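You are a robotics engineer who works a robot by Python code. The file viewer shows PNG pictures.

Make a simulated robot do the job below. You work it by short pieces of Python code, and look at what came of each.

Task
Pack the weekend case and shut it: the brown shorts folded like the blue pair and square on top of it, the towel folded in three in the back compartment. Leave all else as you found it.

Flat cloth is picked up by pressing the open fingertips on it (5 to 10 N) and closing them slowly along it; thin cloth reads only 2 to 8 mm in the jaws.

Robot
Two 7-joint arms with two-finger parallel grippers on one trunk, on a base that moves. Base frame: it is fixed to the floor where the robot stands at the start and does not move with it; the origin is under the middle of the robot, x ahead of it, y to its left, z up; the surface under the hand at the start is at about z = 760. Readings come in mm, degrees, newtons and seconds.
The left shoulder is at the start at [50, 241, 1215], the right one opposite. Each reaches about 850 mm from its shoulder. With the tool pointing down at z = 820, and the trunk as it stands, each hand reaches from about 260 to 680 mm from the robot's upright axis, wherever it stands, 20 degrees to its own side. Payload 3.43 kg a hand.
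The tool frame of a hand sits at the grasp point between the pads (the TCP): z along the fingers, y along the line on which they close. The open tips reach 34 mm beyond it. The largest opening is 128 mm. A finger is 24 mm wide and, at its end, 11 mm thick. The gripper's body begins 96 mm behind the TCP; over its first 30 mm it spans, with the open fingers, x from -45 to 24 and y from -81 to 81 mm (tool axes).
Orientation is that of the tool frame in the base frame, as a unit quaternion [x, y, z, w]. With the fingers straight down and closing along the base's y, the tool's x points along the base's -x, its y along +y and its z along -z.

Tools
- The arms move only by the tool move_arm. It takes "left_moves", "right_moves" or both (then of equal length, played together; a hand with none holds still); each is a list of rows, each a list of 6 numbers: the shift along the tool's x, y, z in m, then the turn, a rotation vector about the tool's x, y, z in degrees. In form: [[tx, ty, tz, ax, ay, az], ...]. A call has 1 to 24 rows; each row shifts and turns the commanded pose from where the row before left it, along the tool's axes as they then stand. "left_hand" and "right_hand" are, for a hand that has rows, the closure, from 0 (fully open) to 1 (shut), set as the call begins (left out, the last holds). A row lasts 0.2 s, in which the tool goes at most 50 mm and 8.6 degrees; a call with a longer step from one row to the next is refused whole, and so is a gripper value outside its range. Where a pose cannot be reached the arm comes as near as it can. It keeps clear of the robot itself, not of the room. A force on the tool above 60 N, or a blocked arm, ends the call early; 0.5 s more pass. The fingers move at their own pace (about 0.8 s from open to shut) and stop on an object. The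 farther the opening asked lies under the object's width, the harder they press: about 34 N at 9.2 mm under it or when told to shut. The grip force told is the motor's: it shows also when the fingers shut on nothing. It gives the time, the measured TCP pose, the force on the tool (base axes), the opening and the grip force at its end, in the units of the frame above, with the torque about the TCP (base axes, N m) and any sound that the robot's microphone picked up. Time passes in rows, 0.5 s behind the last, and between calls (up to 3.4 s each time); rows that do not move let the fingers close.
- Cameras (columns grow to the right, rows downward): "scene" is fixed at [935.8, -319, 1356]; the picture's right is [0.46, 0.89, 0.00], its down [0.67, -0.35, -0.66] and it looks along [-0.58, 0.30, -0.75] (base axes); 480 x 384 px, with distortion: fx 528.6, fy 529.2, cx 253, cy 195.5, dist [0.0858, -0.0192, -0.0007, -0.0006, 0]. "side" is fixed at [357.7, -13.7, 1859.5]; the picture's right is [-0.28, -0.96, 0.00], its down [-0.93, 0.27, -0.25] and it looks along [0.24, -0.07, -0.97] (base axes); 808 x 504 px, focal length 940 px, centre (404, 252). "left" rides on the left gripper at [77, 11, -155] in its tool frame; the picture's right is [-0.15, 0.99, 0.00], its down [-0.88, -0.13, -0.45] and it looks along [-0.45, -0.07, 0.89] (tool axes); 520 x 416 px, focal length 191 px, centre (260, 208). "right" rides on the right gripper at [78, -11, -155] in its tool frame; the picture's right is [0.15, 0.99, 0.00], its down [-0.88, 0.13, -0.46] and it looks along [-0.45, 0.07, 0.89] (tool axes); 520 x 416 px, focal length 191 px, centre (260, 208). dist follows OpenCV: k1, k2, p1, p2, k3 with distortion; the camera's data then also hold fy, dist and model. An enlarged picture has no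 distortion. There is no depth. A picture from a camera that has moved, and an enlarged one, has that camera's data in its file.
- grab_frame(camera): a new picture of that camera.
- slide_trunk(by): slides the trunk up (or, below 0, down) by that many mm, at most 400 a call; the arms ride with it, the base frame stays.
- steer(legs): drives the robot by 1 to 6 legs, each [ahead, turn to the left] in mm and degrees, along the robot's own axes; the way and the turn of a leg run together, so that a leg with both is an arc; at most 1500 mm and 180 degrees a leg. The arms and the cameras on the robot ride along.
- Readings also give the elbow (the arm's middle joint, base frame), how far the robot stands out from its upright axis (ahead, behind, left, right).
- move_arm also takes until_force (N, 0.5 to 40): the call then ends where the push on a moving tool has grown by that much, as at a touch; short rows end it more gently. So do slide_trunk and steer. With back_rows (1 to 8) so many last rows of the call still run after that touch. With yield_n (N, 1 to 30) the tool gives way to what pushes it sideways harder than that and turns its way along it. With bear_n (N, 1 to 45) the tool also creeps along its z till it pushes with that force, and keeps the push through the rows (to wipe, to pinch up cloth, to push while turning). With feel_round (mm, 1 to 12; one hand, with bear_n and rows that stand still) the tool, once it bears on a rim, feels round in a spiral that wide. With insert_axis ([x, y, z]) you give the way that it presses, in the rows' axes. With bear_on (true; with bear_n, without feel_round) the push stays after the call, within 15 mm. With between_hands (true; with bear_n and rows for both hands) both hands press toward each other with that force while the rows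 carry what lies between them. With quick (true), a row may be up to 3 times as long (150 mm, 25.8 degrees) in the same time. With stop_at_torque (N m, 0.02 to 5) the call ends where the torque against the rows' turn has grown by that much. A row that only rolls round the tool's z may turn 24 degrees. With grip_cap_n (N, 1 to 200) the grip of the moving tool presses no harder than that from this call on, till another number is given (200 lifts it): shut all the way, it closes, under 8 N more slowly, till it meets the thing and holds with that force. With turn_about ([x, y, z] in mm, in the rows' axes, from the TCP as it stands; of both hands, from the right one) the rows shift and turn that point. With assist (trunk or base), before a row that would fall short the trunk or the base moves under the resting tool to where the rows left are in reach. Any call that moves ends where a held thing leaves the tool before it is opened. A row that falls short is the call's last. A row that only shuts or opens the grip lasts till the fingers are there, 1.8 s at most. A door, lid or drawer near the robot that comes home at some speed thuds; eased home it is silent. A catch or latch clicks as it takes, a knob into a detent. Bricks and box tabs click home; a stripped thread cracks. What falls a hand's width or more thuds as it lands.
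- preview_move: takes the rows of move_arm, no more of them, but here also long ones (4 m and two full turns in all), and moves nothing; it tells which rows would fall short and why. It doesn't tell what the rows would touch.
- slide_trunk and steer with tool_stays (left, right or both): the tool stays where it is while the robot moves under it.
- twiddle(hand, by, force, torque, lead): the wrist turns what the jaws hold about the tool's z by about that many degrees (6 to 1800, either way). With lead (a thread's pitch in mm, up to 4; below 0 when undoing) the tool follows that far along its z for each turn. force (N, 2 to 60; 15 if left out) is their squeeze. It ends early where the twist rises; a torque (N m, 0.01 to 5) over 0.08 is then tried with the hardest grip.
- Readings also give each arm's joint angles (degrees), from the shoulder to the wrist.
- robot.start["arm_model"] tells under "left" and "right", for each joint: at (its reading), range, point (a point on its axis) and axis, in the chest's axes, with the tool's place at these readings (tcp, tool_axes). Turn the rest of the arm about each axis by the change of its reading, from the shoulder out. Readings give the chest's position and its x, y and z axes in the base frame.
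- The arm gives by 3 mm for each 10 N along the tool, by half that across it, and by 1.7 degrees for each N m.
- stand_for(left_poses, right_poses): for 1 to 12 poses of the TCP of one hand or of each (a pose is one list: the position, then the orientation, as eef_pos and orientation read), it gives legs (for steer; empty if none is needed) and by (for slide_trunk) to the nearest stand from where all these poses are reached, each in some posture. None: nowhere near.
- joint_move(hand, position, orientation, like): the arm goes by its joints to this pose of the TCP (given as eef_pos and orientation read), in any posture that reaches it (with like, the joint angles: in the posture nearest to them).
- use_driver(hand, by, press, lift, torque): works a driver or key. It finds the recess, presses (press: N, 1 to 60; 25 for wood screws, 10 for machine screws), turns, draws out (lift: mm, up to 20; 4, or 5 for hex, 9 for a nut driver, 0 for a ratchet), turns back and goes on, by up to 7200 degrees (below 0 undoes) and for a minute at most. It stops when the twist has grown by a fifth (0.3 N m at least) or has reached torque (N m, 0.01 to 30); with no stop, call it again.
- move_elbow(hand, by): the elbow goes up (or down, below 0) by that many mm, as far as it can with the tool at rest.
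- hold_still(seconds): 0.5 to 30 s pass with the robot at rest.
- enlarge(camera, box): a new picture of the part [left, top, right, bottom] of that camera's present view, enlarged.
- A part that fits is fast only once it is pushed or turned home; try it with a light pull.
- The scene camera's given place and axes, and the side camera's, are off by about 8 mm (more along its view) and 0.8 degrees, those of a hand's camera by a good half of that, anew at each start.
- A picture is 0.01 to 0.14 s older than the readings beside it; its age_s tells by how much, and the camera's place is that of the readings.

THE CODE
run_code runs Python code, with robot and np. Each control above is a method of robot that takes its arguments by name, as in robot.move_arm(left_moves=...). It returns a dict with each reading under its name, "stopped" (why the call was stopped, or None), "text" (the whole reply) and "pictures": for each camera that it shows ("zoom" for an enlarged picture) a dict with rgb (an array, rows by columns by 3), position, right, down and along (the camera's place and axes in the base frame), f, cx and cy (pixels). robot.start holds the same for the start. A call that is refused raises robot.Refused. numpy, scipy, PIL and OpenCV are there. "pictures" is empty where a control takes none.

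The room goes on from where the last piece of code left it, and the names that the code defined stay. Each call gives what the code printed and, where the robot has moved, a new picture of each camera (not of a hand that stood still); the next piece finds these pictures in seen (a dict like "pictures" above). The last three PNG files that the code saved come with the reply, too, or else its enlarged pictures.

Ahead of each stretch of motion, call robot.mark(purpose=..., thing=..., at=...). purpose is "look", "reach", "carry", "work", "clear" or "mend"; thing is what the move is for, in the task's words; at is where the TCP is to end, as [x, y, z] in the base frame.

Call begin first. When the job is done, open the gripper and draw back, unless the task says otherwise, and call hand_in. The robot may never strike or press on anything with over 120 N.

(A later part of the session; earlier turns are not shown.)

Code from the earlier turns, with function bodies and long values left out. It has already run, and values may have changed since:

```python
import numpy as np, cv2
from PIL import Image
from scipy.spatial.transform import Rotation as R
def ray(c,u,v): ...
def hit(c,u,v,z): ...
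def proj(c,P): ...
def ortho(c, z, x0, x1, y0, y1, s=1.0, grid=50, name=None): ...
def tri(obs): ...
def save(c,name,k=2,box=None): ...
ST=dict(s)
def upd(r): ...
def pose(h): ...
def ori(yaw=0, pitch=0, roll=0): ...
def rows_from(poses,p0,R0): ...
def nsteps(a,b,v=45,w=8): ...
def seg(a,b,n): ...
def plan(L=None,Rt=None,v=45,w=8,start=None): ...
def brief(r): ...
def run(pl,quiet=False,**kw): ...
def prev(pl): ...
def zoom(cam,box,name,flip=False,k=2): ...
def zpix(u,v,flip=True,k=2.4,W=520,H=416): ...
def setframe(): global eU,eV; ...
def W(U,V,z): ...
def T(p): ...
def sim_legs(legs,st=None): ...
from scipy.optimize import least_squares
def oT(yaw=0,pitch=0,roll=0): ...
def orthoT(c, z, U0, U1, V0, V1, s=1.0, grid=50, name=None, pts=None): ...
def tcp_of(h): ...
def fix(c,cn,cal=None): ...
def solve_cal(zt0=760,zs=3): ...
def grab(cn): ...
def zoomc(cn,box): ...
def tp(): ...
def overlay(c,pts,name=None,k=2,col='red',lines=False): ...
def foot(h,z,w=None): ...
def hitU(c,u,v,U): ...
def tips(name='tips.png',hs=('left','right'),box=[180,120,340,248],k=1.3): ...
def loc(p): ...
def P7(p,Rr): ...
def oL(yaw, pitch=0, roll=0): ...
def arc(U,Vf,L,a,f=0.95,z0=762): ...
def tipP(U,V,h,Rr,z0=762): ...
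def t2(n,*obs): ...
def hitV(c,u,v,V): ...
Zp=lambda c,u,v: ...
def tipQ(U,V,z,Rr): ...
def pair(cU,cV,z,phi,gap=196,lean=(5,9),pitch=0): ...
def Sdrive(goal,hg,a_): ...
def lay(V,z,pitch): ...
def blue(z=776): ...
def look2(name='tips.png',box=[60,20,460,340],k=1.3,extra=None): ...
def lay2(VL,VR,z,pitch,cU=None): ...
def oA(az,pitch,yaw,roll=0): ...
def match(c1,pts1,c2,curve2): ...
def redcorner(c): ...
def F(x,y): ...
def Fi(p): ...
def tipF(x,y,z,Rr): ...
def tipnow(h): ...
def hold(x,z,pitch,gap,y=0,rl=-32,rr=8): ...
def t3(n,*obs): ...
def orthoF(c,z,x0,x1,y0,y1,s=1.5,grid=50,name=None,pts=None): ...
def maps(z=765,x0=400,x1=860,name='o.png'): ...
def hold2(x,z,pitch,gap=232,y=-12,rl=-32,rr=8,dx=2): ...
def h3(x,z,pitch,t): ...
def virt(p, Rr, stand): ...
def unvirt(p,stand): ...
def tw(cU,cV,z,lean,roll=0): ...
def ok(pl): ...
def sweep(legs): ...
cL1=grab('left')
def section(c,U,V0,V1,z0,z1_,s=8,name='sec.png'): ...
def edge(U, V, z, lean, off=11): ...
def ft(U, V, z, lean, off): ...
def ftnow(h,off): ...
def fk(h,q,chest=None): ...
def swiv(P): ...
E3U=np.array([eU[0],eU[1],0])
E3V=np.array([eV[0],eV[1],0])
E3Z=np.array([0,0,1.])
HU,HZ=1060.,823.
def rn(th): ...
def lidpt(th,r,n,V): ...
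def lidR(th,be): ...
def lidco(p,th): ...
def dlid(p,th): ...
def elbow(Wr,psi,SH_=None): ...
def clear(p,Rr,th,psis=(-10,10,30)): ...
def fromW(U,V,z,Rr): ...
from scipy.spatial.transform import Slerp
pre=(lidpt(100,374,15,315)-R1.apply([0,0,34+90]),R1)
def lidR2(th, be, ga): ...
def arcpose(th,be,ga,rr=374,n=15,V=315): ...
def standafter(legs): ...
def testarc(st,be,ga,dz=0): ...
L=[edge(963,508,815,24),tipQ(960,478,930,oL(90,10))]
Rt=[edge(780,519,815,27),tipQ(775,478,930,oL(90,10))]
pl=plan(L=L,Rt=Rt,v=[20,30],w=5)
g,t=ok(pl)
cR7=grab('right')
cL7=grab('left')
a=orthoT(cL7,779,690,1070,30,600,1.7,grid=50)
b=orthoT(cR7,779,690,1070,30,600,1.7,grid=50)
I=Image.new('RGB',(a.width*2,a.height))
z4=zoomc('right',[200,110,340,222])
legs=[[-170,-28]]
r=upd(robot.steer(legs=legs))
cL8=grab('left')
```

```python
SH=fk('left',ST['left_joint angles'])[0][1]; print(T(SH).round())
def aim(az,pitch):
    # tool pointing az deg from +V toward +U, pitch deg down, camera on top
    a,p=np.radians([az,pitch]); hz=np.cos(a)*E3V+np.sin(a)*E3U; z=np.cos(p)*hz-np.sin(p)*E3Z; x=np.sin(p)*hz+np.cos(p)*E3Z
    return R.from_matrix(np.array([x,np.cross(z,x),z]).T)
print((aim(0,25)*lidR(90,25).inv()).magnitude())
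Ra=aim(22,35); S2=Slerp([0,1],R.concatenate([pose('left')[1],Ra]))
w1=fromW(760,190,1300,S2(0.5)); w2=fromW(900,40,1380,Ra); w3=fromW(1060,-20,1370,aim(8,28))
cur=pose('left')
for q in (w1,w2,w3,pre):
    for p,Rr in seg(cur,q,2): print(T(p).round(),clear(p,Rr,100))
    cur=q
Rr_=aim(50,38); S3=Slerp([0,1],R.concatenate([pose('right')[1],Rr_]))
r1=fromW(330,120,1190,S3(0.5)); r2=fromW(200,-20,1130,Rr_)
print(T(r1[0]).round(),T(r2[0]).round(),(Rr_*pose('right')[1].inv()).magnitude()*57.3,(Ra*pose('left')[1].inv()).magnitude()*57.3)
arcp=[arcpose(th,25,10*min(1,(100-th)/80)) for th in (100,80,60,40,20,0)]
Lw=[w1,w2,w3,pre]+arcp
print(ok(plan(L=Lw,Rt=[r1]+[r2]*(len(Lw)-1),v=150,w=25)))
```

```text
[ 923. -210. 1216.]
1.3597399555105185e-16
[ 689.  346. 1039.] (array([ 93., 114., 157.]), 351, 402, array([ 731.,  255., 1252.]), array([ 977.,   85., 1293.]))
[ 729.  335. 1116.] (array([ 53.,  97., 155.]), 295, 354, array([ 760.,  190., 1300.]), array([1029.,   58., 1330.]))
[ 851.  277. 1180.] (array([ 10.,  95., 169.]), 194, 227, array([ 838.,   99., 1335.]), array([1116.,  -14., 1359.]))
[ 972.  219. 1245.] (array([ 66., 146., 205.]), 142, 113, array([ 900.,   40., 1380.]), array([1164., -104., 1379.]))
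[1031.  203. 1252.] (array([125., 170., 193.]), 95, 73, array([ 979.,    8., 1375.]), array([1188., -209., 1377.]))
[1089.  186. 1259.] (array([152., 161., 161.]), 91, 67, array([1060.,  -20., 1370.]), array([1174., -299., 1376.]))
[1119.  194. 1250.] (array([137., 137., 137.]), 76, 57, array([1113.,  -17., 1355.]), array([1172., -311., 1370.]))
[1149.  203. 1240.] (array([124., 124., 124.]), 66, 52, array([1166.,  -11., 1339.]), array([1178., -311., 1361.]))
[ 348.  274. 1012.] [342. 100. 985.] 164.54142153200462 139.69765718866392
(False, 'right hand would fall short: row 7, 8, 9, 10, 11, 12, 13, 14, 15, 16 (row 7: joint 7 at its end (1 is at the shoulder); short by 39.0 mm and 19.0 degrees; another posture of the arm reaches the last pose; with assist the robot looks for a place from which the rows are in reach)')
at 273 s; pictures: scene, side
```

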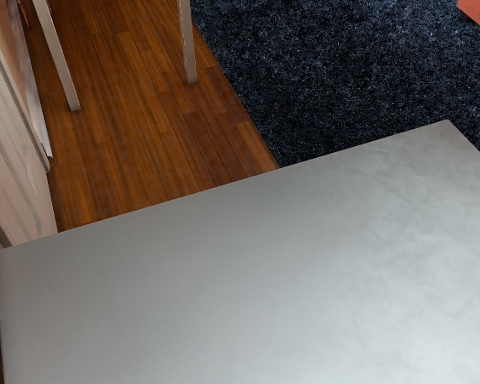

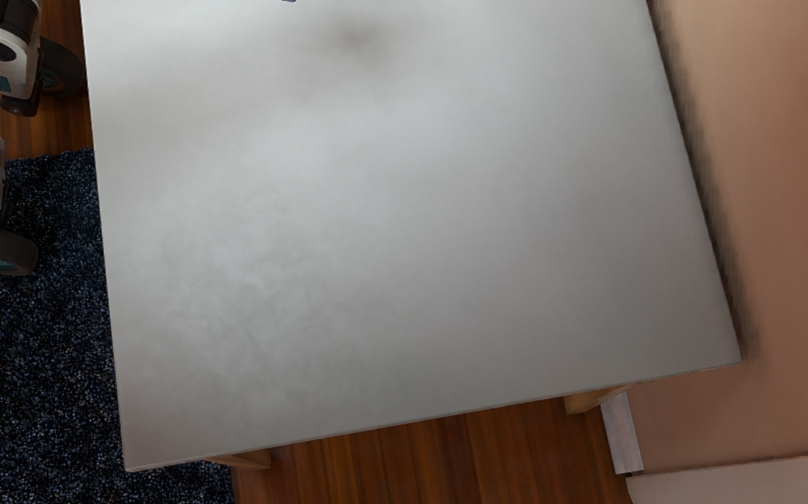

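```python
def minrot(R0_,zdir):
    z0=R0_.apply([0,0,1]); ax=np.cross(z0,zdir); s=np.linalg.norm(ax); return R.from_rotvec(ax/s*np.arctan2(s,z0@zdir))*R0_
def camat(h,p,Rr):
    c=grab(h); p0,R0_=pose(h); Q=Rr*R0_.inv(); d=dict(c); d['position']=p+Q.apply(np.array(c['position'])-p0)
    for k in('right','down','along'): d[k]=Q.apply(c[k])
    return d
for az,pt in ((40,30),(30,35),(50,25),(25,45)):
    Rr_=minrot(pose('right')[1],aim(az,pt).apply([0,0,1])); r2=fromW(230,-10,1120,Rr_)
    c=camat('right',*r2); print(az,pt,round((Rr_*pose('right')[1].inv()).magnitude()*57.3),T(r2[0]).round(),proj(c,np.array([W(686,315,835),W(701,587,821),W(701,40,821),W(1130,315,1195)])).round().tolist())
c=camat('left',*w2); print(proj(c,np.array([W(1130,315,1195),W(1122,40,1173),W(1122,587,1173)])).round().tolist())
```

```text
40 30 57 [ 361.  147. 1002.] [[291.0, 181.0], [233.0, 159.0], [401.0, 215.0], [280.0, 295.0]]
30 35 50 [327. 157. 985.] [[297.0, 217.0], [243.0, 192.0], [406.0, 260.0], [279.0, 336.0]]
50 25 63 [ 394.  127. 1020.] [[275.0, 144.0], [212.0, 126.0], [388.0, 167.0], [276.0, 259.0]]
25 45 39 [301. 141. 953.] [[280.0, 250.0], [227.0, 226.0], [385.0, 289.0], [268.0, 385.0]]
[[183.0, 144.0], [77.0, 355.0], [247.0, 63.0]]
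at 273 s; pictures: none, as the robot has not moved
```

```python
Rr_=minrot(pose('right')[1],aim(48,28).apply([0,0,1])); r2=fromW(210,-30,1120,Rr_)
r1=seg(pose('right'),r2,2)[0]
print(ok(plan(L=Lw,Rt=[r1]+[r2]*(len(Lw)-1),v=150,w=25)))
pl=plan(L=[w1,w2],Rt=[r1,r2],v=45,w=8); g,t=ok(pl); print(g,t,len(pl['left_moves']))
if g:
    robot.mark(purpose='reach',thing='lid of the weekend case',at=lidpt(100,388,15,284).round().tolist())
    r=run(pl,left_hand=1-60/128,right_hand=0); print(T(ST['left_elbow']).round())
    cA=grab('left'); cB=grab('right'); save(cA,'a.png',2)
    uv=proj(cA,W(1130,315,1195)); zA=zoomc('left',[int(uv[0]-60),int(uv[1]-48),int(uv[0]+60),int(uv[1]+48)]); save(zA,'za.png',2); save(cB,'b.png',2)
```

```text
(True, 'every row is in reach')
True every row is in reach 18
t=276.7 stopped=None
left: p=[1419.4, -31.6, 1244.1] q=[0.708, -0.533, 0.369, 0.281] F=[-2.0, 1.0, 2.4] w=60.1 g=0.1 el=[1650.0, 218.0, 1301.0] j=[145.2, 72.6, -113.4, 129.1, -115.8, 102.8, 83.1]
right: p=[825.8, 139.0, 1009.3] q=[0.204, 0.832, -0.288, 0.428] F=[0.8, -1.1, 0.9] w=127.5 g=0.0 el=[738.0, 570.0, 1014.0] j=[26.4, 42.0, -12.8, 98.3, 94.0, -70.3, -68.7]
base=[1214.4, 547.0, -114.0] chest=[1214.0, 544.0, 1214.9] out=[610.0, 280.0, 600.0, 520.0]
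left joints allow a turn about the tool's z of: [260.0, -90.0]
right joints allow a turn about the tool's z of: [240.0, -100.0]
[1177.  -53. 1301.]
at 277 s; pictures: scene, right, left, side, a.png, za.png, b.png
```

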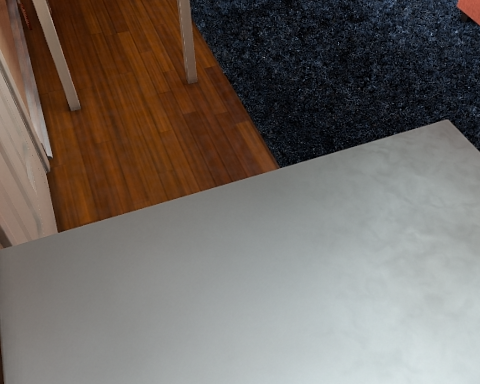

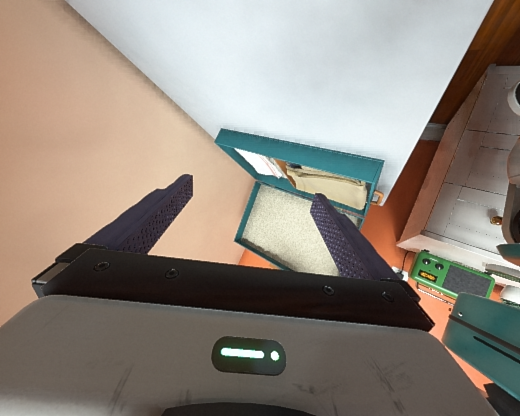

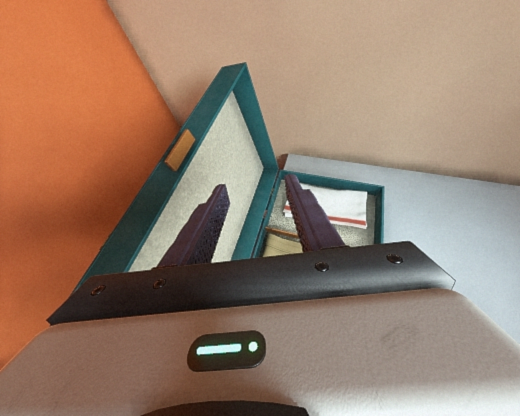

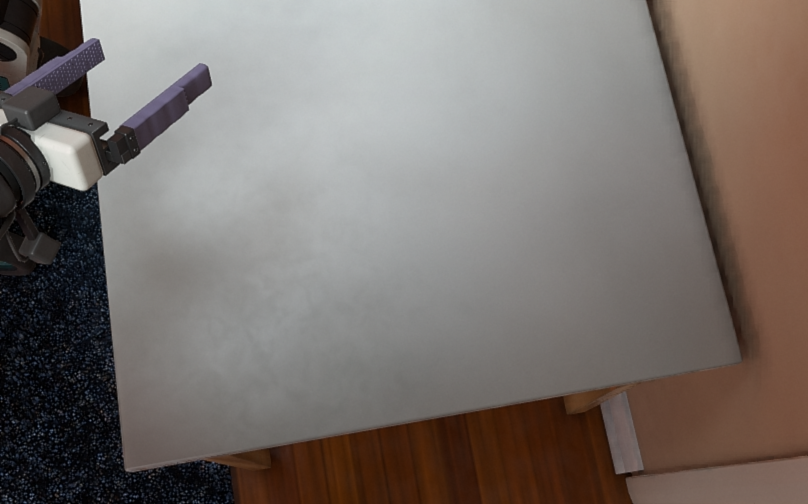

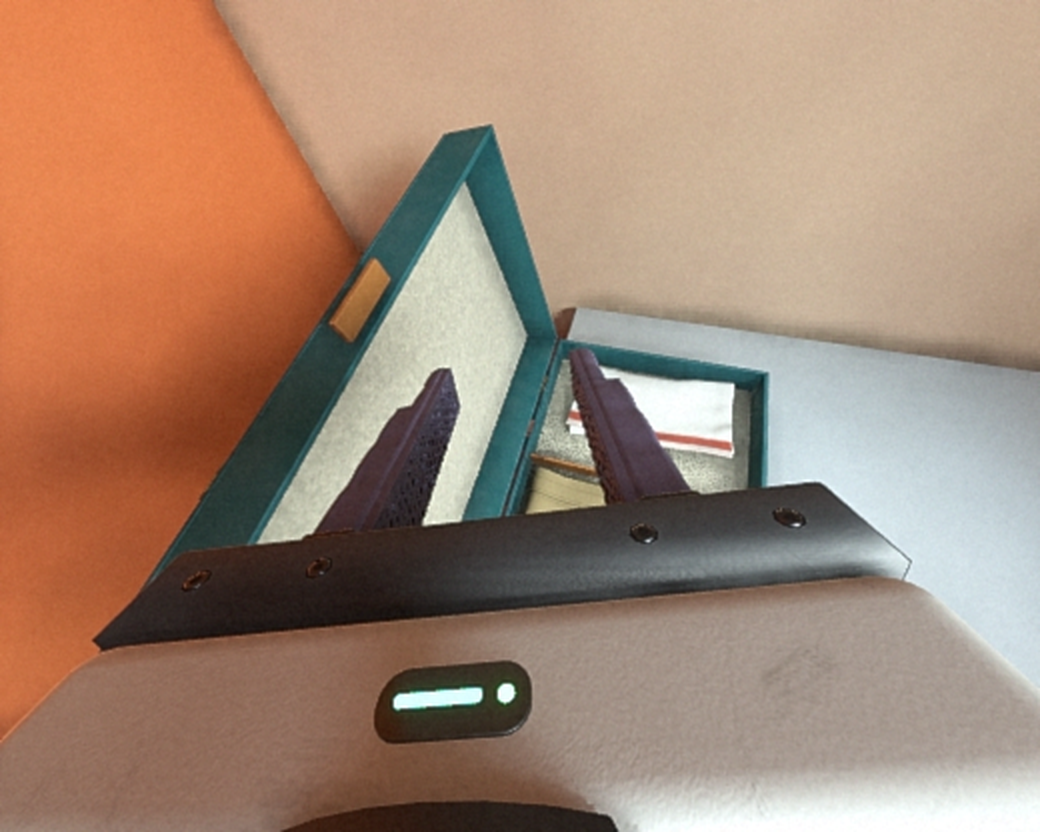

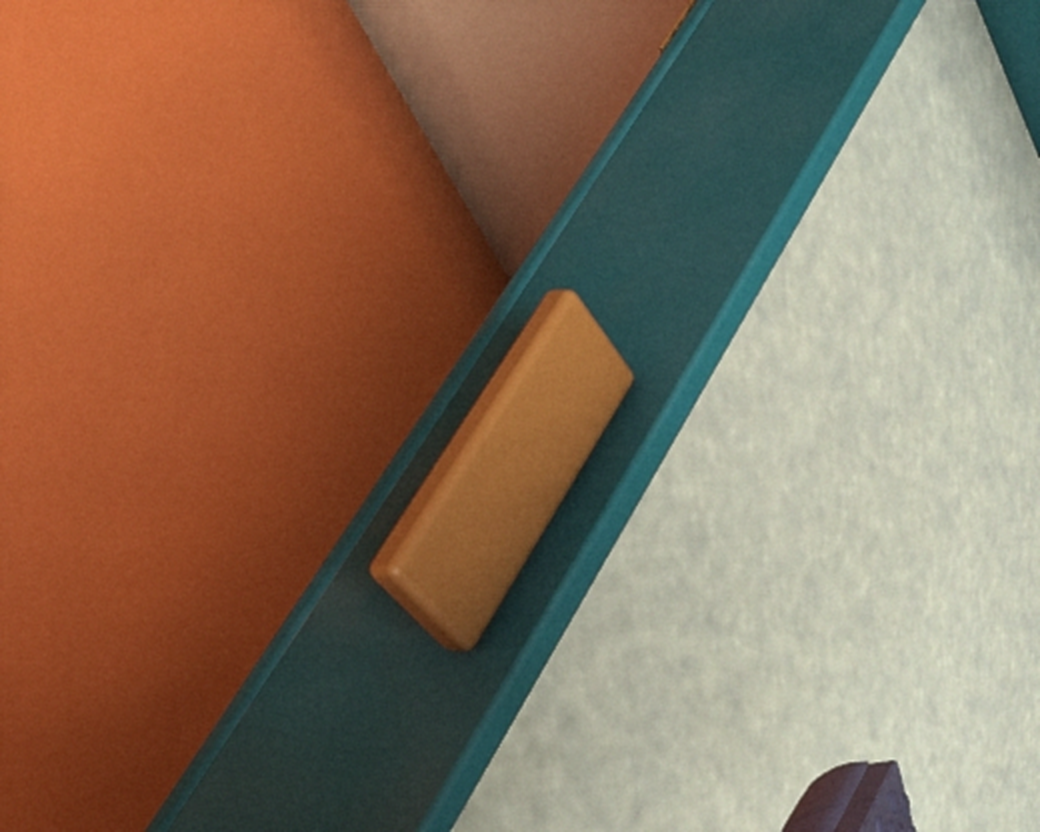

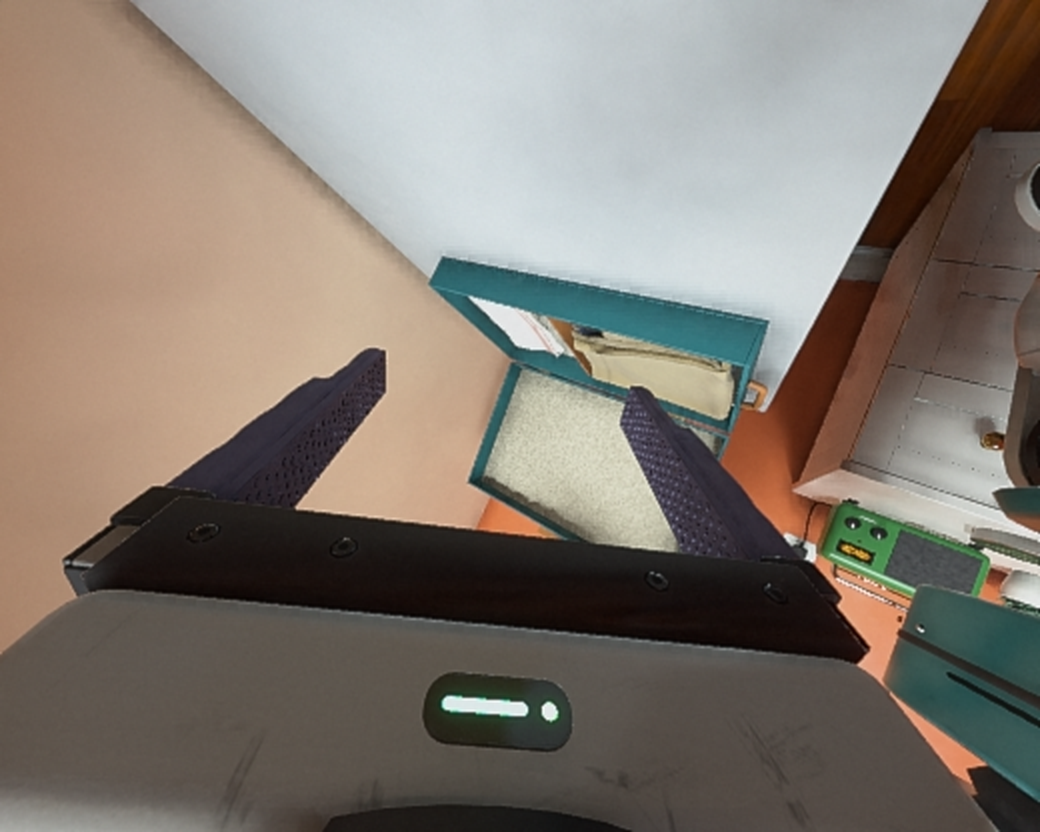

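```python
print('rim far corner',hitV(cA,246,63,587).round(),'outer',hitV(cA,222,67.5,587).round()); t2('tri',(cA,246,63),(cB,234.5,241))
print('wall foot',T(hit(cB,430,123,0)).round(),'corner line',hitV(cA,107,0,730).round(),hitV(cA,180,123,730).round(),hitV(cA,180,123,760).round())
zf=zoomc('left',[215,50,275,98]); zh=zoomc('left',[250,150,310,198])
I=Image.new('RGB',(1040,416)); I.paste(Image.fromarray(zf['rgb']),(0,0)); I.paste(Image.fromarray(zh['rgb']),(520,0)); I.save('z.png')
def hitn(c,u,v,th,n):
    rr,nn=rn(th); d=ray(c,u,v); p=np.array(c['position']); return p+d*(n-(p-W(HU,0,HZ))@nn)/(d@nn)
def hitr(c,u,v,th,r_):
    rr,nn=rn(th); d=ray(c,u,v); p=np.array(c['position']); return p+d*(r_-(p-W(HU,0,HZ))@rr)/(d@rr)
q=hitV(cA,246,63,587); TH=np.degrees(np.arctan2(q[2]-HZ,-(q[0]-HU))); RL=np.hypot(q[2]-HZ,q[0]-HU); print('angle',TH,'length',RL)
for n,(u,v) in [('tab base near in',(470,650)),('tab base far in',(634,377)),('rim',(452,830)),('rim2',(925,0)),('outer',(148,830)),('outer2',(695,0))]:
    print(n,lidco(hitr(zA,u/2,v/2,TH,RL),TH).round(1))
```

```text
rim far corner [1122.  587. 1174.] outer [1184.  587. 1163.]
tri [1121.  579. 1174.] [3.9 3.9]
wall foot [1563.  -79.    0.] corner line [1562.  730. 1247.] [1552.  730.  855.] [1584.  760.  828.]
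angle 100.05334807992787 length 356.229741148653
tab base near in [356.2  14.3 281. ]
tab base far in [356.2  14.2 350.4]
rim [356.2  -5.2 243.6]
rim2 [356.2  -4.7 468.2]
outer [356.2  64.6 236.3]
outer2 [356.2  66.1 480.4]
at 277 s; pictures: z.png
```

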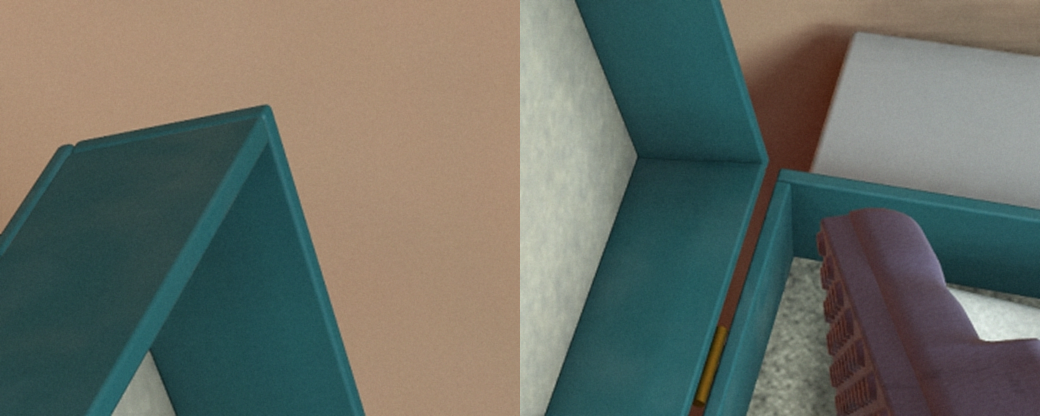

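```python
def dlid(p,th):
    c=lidco(p,th); lo=np.array([0,0,40]); hi=np.array([358,66,587]); return np.linalg.norm(np.maximum(0,np.maximum(lo-c,c-hi)))
R1=lidR(100,25); pre=(lidpt(100,373,19,322)-R1.apply([0,0,34+95]),R1)
w3=fromW(1060,-10,1368,aim(8,28))
for q in (w3,pre): print(clear(*q,100,psis=(-30,-10,10)))
pl=plan(L=[w3,pre],v=45,w=8); g,t=ok(pl); print(g,t,len(pl['left_moves']))
if g:
    r=run(pl); print(T(ST['left_elbow']).round())
    cC=grab('left'); save(cC,'c.png',2)
    uv=proj(cC,lidpt(100,368,18,315)); zC=zoomc('left',[int(uv[0]-60),int(uv[1]-48),int(uv[0]+60),int(uv[1]+48)]); save(zC,'zc.png',2)
    I=Image.new('RGB',(1200,720))
    for i,(c,box) in enumerate([(cL7,(230,190,530,250)),(cL1,(230,195,530,255)),(cL8,(220,270,520,330))]):
        I.paste(Image.fromarray(c['rgb']).crop(box).resize((1200,240),Image.LANCZOS),(0,240*i))
    I.save('h.png')
```

```text
(array([116., 147., 158.]), 91, 67, array([1060.,  -10., 1368.]), array([1178., -287., 1375.]))
(array([118., 126., 126.]), 69, 55, array([1170.,   -9., 1339.]), array([1179., -309., 1361.]))
True every row is in reach 5
t=278.8 stopped=None
left: p=[1599.5, -35.5, 1240.8] q=[0.601, -0.59, 0.304, 0.445] F=[1.5, 1.3, 1.8] w=60.1 g=0.1 el=[1697.0, 347.0, 1100.0] j=[148.9, 119.3, -96.7, 120.0, -106.4, 79.0, 20.5]
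right: p=[826.0, 138.9, 1009.3] q=[0.204, 0.833, -0.286, 0.428] F=[0.0, -0.7, 1.0] w=127.5 g=0.0 el=[736.0, 571.0, 1018.0] j=[26.5, 42.4, -13.5, 98.2, 94.4, -69.7, -68.8]
base=[1214.4, 547.0, -114.0] chest=[1214.1, 544.1, 1216.6] out=[610.0, 280.0, 640.0, 520.0]
left joints allow a turn about the tool's z of: [190.0, -150.0]
[1210. -186. 1100.]
at 279 s; pictures: scene, left, side, c.png, zc.png, h.png
```

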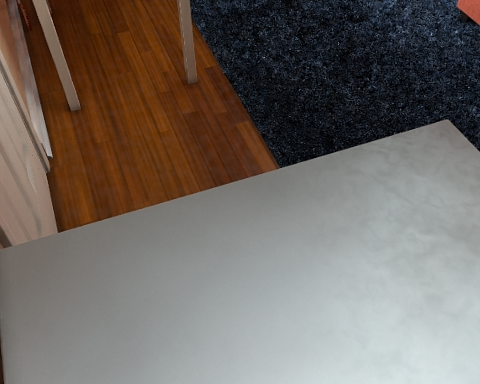

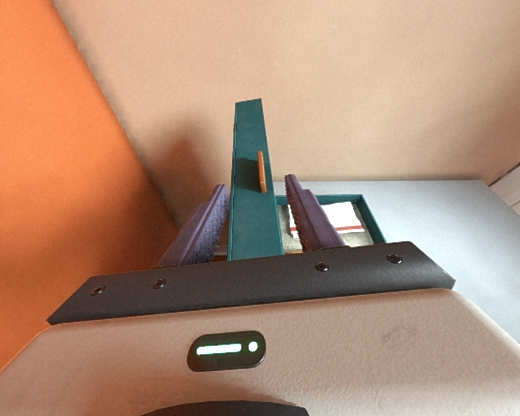

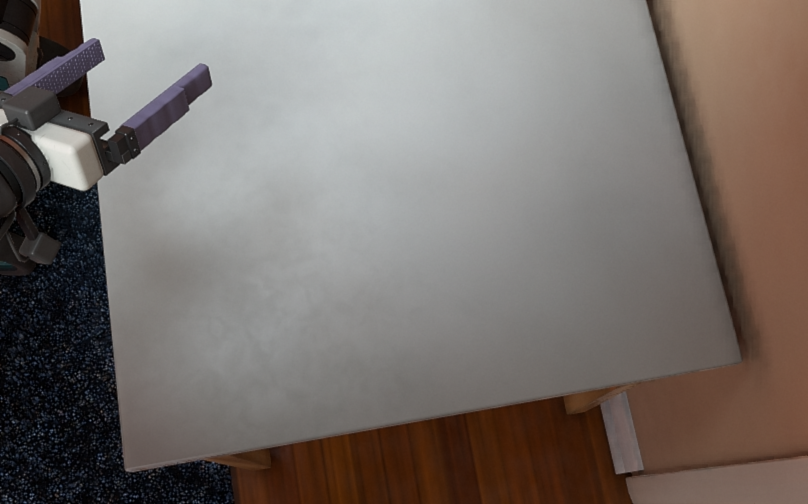

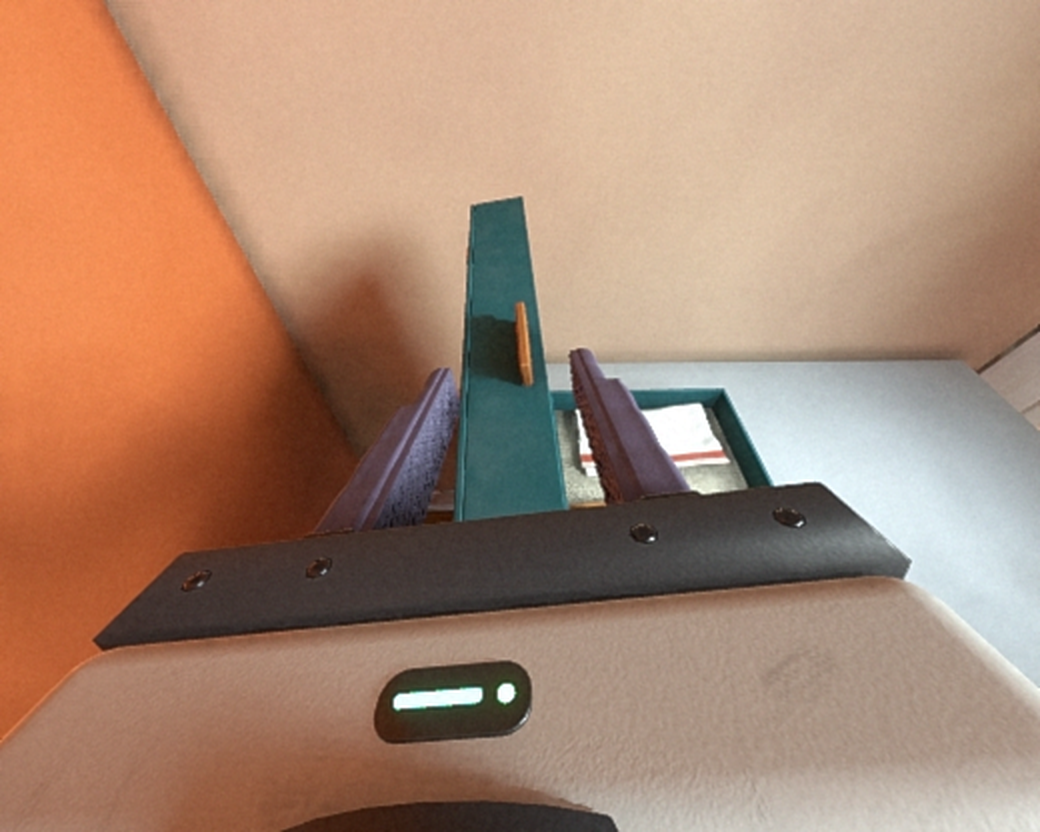

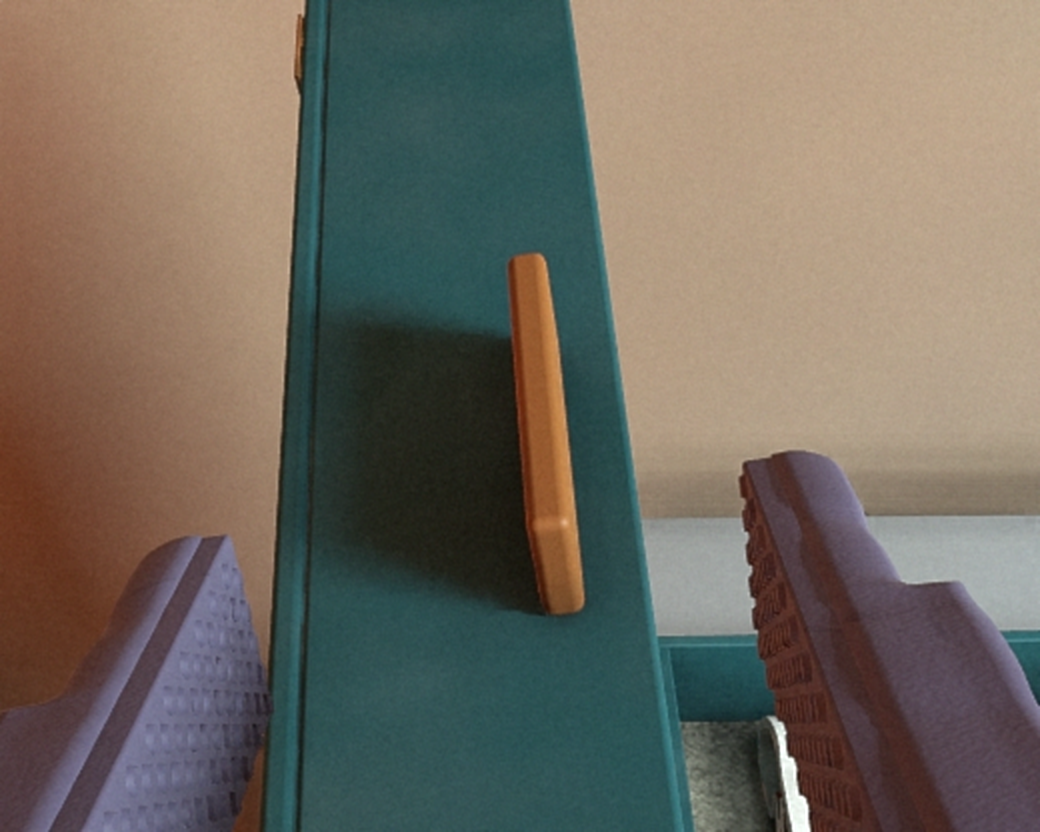

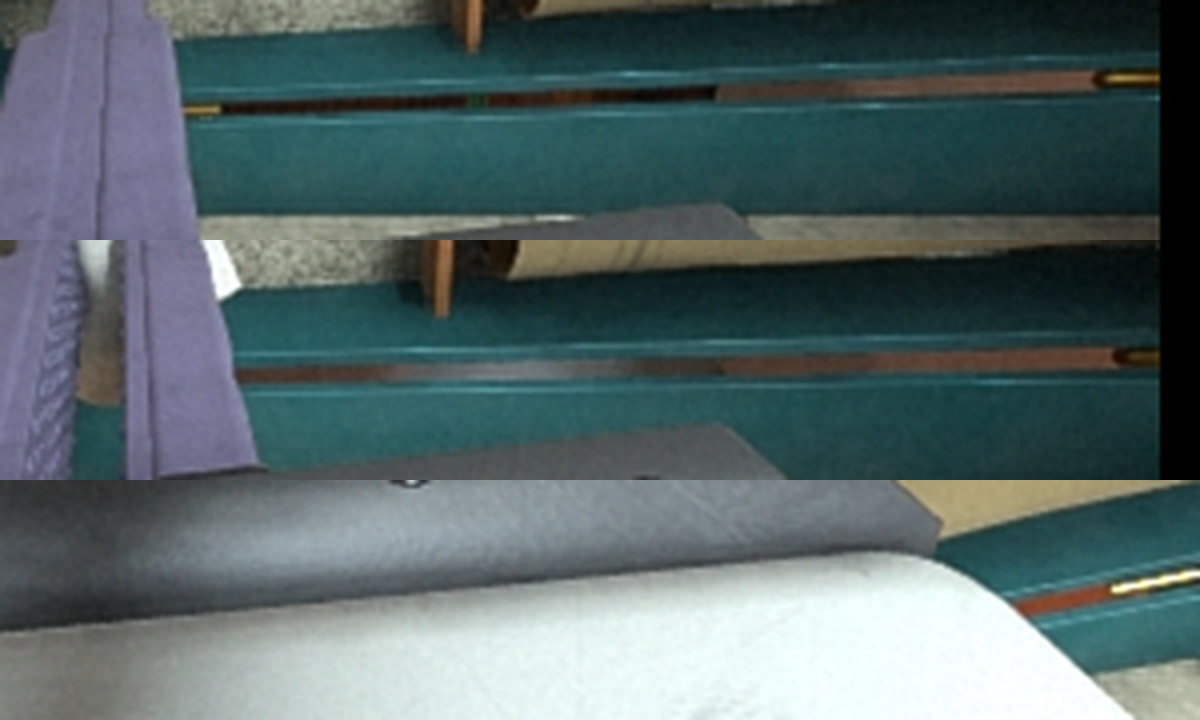

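```python
for n,a,c in [('top near in',(399,572),(567,522)),('top near out',(372,568),(532,522)),('top far in',(572,291),(544,256)),('base near in',(470,650),(583,609))]:
    q=t2(n,(zA,a[0]/2,a[1]/2),(zC,c[0]/2,c[1]/2)); print('    lid coords',lidco(W(*q),100).round(1))
q=t2('rim far',(cA,246,63),(cC,261,98.5)); print(lidco(W(*q),100).round(1))
q=t2('outer far',(cA,222,67.5),(cC,235.5,103)); print(lidco(W(*q),100).round(1))
t2('pin',(cL7,230+1100/4,190+78/4),(cL8,220+1112/4,270+110/4),(cL1,230+1117/4,195+116/4))
print('pin at z 823',T(hit(cL7,230+1100/4,190+78/4,823)).round(1),T(hit(cL1,230+1117/4,195+116/4,823)).round(1),T(hit(cL8,220+1112/4,270+110/4,823)).round(1))
P,_=fk('left',ST['left_joint angles']); print('swivel',np.round(swiv(P)))
for th in (100,85,70,55,40,25,10,0):
    p,Rr=arcpose(th,25,10*min(1,(100-th)/80),n=19,V=322); print(th,clear(p,Rr,th,psis=(-50,-35,-20,-5,10))[:4])
```

```text
top near in [1137.  280. 1193.] [0.3 0.3]
    lid coords [377.5  11.8 280.1]
top near out [1143.  280. 1193.] [0.2 0.2]
    lid coords [378.5  17.2 280. ]
top far in [1137.  347. 1194.] [0.6 0.6]
    lid coords [378.8  11.1 347.1]
base near in [1134.  279. 1174.] [0.3 0.3]
    lid coords [358.4  11.4 279. ]
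rim far [1122.  588. 1173.] [0. 0.]
[355.9   0.7 587.6]
outer far [1185.  587. 1162.] [0.4 0.4]
[355.9  63.8 587.4]
pin [1059.  163.  825.] [1.1 0.6 0.7]
pin at z 823 [1060.3  159.2  823. ] [1060.3  161.5  823. ] [1061.3  162.4  823. ]
swivel [340. 254. -50.]
100 (array([15., 37., 58., 73., 80.]), 30, 16, array([1163.,   77., 1300.]))
85 (array([-11.,  14.,  39.,  61.,  78.]), 30, 15, array([1045.,   77., 1312.]))
70 (array([-39.,  -7.,  19.,  45.,  64.]), 30, 15, array([ 928.,   78., 1294.]))
55 (array([-50., -18.,   7.,  32.,  53.]), 30, 14, array([ 818.,   78., 1248.]))
40 (array([-50., -22.,  -1.,  23.,  45.]), 30, 14, array([ 722.,   79., 1178.]))
25 (array([-40., -19.,  -1.,  19.,  40.]), 29, 13, array([ 646.,   81., 1086.]))
10 (array([-22., -12.,   0.,  15.,  32.]), 29, 13, array([592.,  81., 972.]))
0 (array([-7., -2.,  6., 16., 27.]), 29, 13, array([574.,  81., 889.]))
at 279 s; pictures: none, as the robot has not moved
```

```python
HZ=823.3
def ik3(p,Rr,q0,j3):
    def f_(x):
        q=np.r_[x[:2],j3,x[2:]]; P,Q=fk('left',q); return np.r_[P[7]-p,(Q*Rr.inv()).as_rotvec()*300]
    s=least_squares(f_,np.r_[q0[:2],q0[3:]]); return np.r_[s.x[:2],j3,s.x[2:]],s.cost
def armclear(q,th):
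    P,_=fk('left',q); return round(min(dlid(a+(b-a)*s,th) for a,b in((P[2],P[3]),(P[3],P[4]),(P[4],P[5]),(P[3],P[5])) for s in np.linspace(0,1,9))-50),round(swiv(P)[2])
def AP(th,be=33,gm=18):
    ga=gm*np.clip((95-th)/45,0,1); return arcpose(th,be,ga,rr=371.5,n=14.5+0*ga,V=322)
for be,gm in ((33,18),(38,22)):
  print(be,gm,ok(plan(L=[AP(th,be,gm) for th in (100,80,60,40,20,0,-2)],v=150,w=25)))
  for j3 in (-85,-97,-112):
    q=np.array(ST['left_joint angles']); o=[]
    for th in (100,85,70,55,40,25,10,0):
        q,c=ik3(*AP(th,be,gm),q,j3); o.append(armclear(q,th))
    print('  ',j3,o,q.round())
```

```text
33 18 (True, 'every row is in reach')
   -85 [(73, -21), (64, -16), (68, -9), (77, -3), (66, -3), (44, -10), (30, -18), (33, -23)] [  53.   -3.  -85.   48. -191.   99.   24.]
   -97 [(64, -26), (61, -18), (72, -6), (83, 3), (80, 6), (62, 2), (46, -5), (43, -10)] [  58.   -3.  -97.   48. -178.   99.   29.]
   -112 [(50, -33), (58, -19), (77, -3), (91, 10), (92, 18), (82, 17), (66, 12), (58, 7)] [  65.   -5. -112.   48. -161.   98.   36.]
38 22 (True, 'every row is in reach')
   -85 [(77, -23), (69, -18), (82, -10), (93, -4), (86, -3), (65, -8), (50, -17), (54, -21)] [  56.   -6.  -85.   42. -183.   99.   25.]
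   -97 [(69, -27), (68, -18), (87, -7), (102, 2), (100, 6), (84, 3), (67, -3), (65, -8)] [  61.   -6.  -97.   42. -170.   99.   30.]
   -112 [(59, -32), (68, -19), (93, -3), (110, 10), (112, 18), (103, 19), (87, 14), (78, 9)] [  66.   -8. -112.   42. -153.   97.   35.]
at 279 s; pictures: scene, side
```

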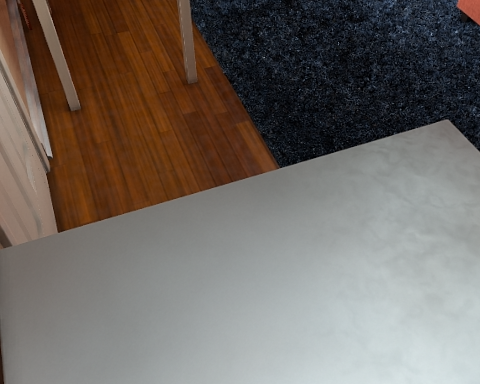

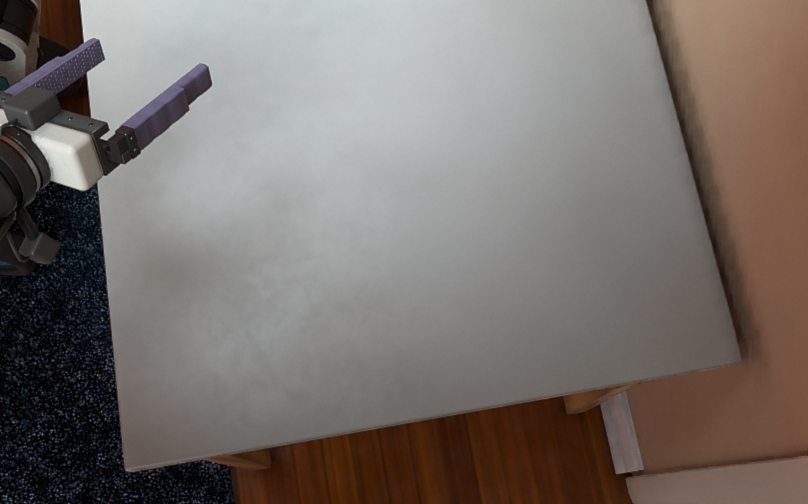

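```python
def AP(th,be=33,gm=16):
    s=np.clip((92-th)/45,0,1); return arcpose(th,be,gm*s,rr=371+2*s,n=14.5-4*s,V=322)
g0=AP(100); mid=(g0[0]-g0[1].apply([0,0,48]),g0[1])
print(ok(plan(L=[AP(th) for th in (100,80,60,40,20,0,-2)],v=150,w=25)))
pl=plan(L=[mid,g0],v=[18,12],w=4); g,t=ok(pl); print(g,t,len(pl['left_moves']))
if g:
    robot.mark(purpose='reach',thing='tab of the lid',at=g0[0].round().tolist())
    r=run(pl,left_hand=1-22/128); print(lidco(tipnow('left'),100).round(1),T(ST['left_elbow']).round())
    save(zoomc('left',[195,135,315,231]),'z.png',2)
```

```text
(True, 'every row is in reach')
True every row is in reach 8
t=280.8 stopped=None
left: p=[1580.5, -123.6, 1204.5] q=[-0.617, 0.623, -0.263, -0.403] F=[-0.6, 1.2, 1.7] w=22.2 g=0.0 el=[1705.0, 305.0, 1162.0] j=[142.9, 105.0, -108.7, 104.1, -105.6, 68.3, 22.1]
right: p=[825.9, 138.9, 1009.4] q=[0.204, 0.833, -0.286, 0.428] F=[0.6, -0.9, 0.7] w=127.5 g=0.0 el=[736.0, 570.0, 1017.0] j=[26.6, 42.5, -13.5, 98.3, 94.4, -69.8, -68.6]
base=[1214.4, 547.0, -114.0] chest=[1214.0, 544.1, 1215.0] out=[610.0, 280.0, 660.0, 520.0]
left joints allow a turn about the tool's z of: [190.0, -150.0]
[371.1  14.6 322.2] [1223. -145. 1162.]
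at 281 s; pictures: scene, left, side, z.png
```

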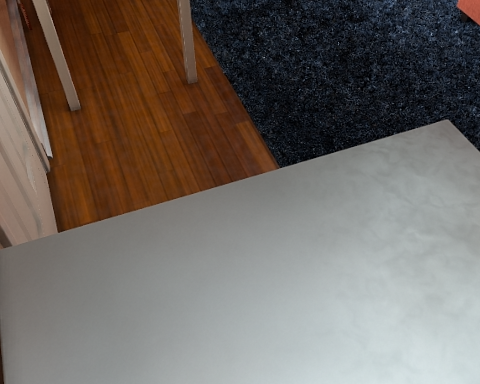

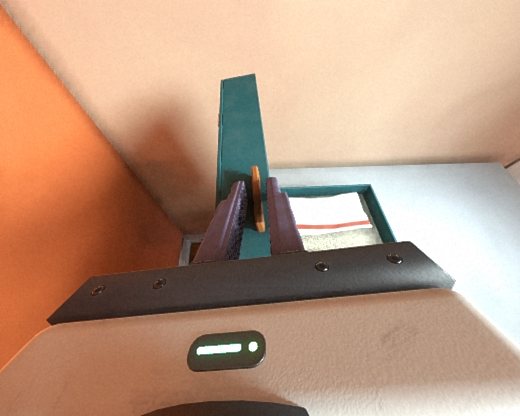

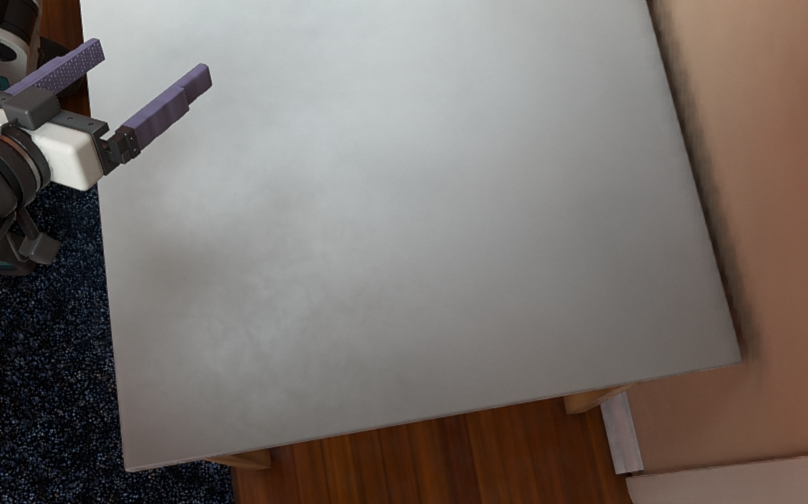

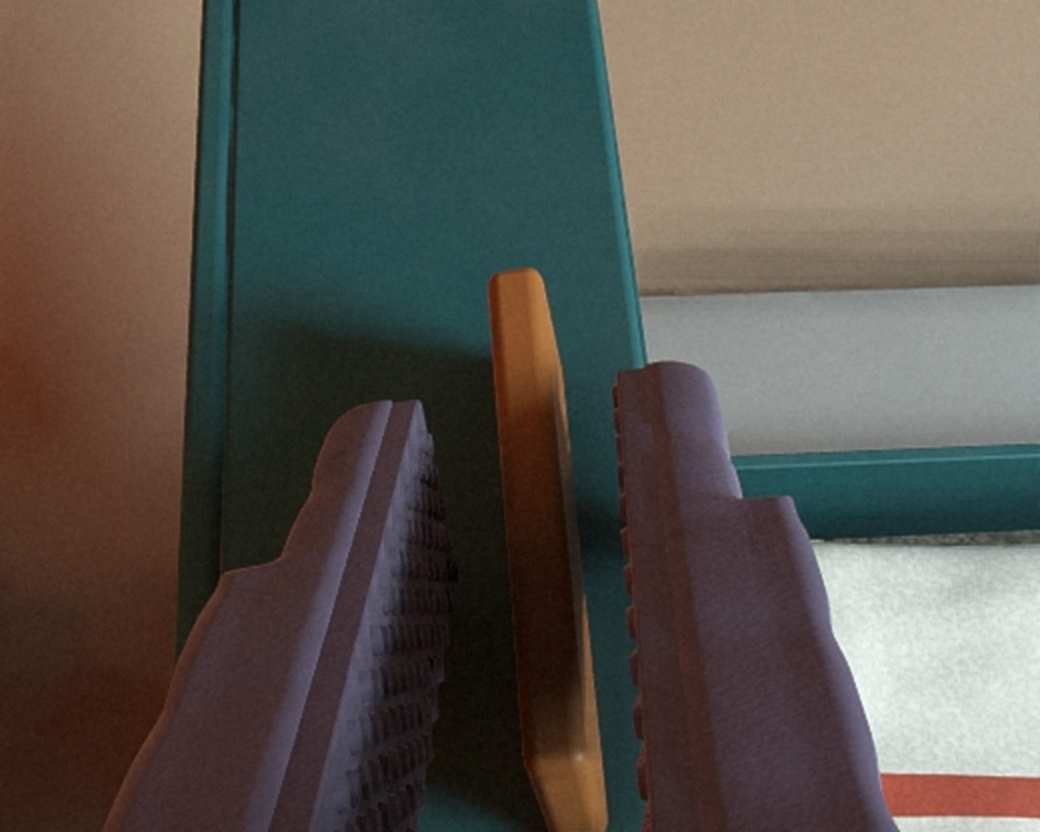

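```python
def arcrows(ths): return {'left_moves':rows_from([AP(t) for t in ths],*pose('left'))}
ths=[99.2,98,96,93.5,90.5,87,83.5,80,76.5,73,69.5,66,62.5,59.5,57,55.5]
pl=arcrows(ths); g,t=ok(pl); print(g,t)
if g:
    robot.mark(purpose='work',thing='lid of the weekend case (shut it)',at=AP(0)[0].round().tolist())
    r=run(pl); print(lidco(tipnow('left'),ths[-1]).round(1),T(ST['left_elbow']).round(),armclear(ST['left_joint angles'],ths[-1]))
    save(zoomc('left',[195,135,315,231]),'z.png',1.6); save(zoomc('right',[190,90,410,266]),'zr.png',1.8)
```

```text
True every row is in reach
t=284.8 stopped=None
left: p=[1294.4, -95.2, 1155.6] q=[-0.437, 0.769, -0.414, -0.215] F=[-3.1, 1.9, 2.9] w=22.2 g=0.5 el=[1580.0, 159.0, 1320.0] j=[127.7, 56.9, -119.4, 121.3, -127.7, 81.2, 59.8]
right: p=[825.8, 138.9, 1009.2] q=[0.204, 0.833, -0.286, 0.428] F=[0.5, -0.8, 0.9] w=127.5 g=0.0 el=[736.0, 571.0, 1017.0] j=[26.6, 42.5, -13.5, 98.2, 94.4, -69.8, -68.7]
base=[1214.4, 547.0, -114.0] chest=[1214.0, 544.0, 1215.4] out=[610.0, 280.0, 560.0, 520.0]
left joints allow a turn about the tool's z of: [240.0, -120.0]
[372.2  11.2 322.1] [1113.   13. 1320.] (92, 15)
at 285 s; pictures: scene, left, side, z.png, zr.png
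```

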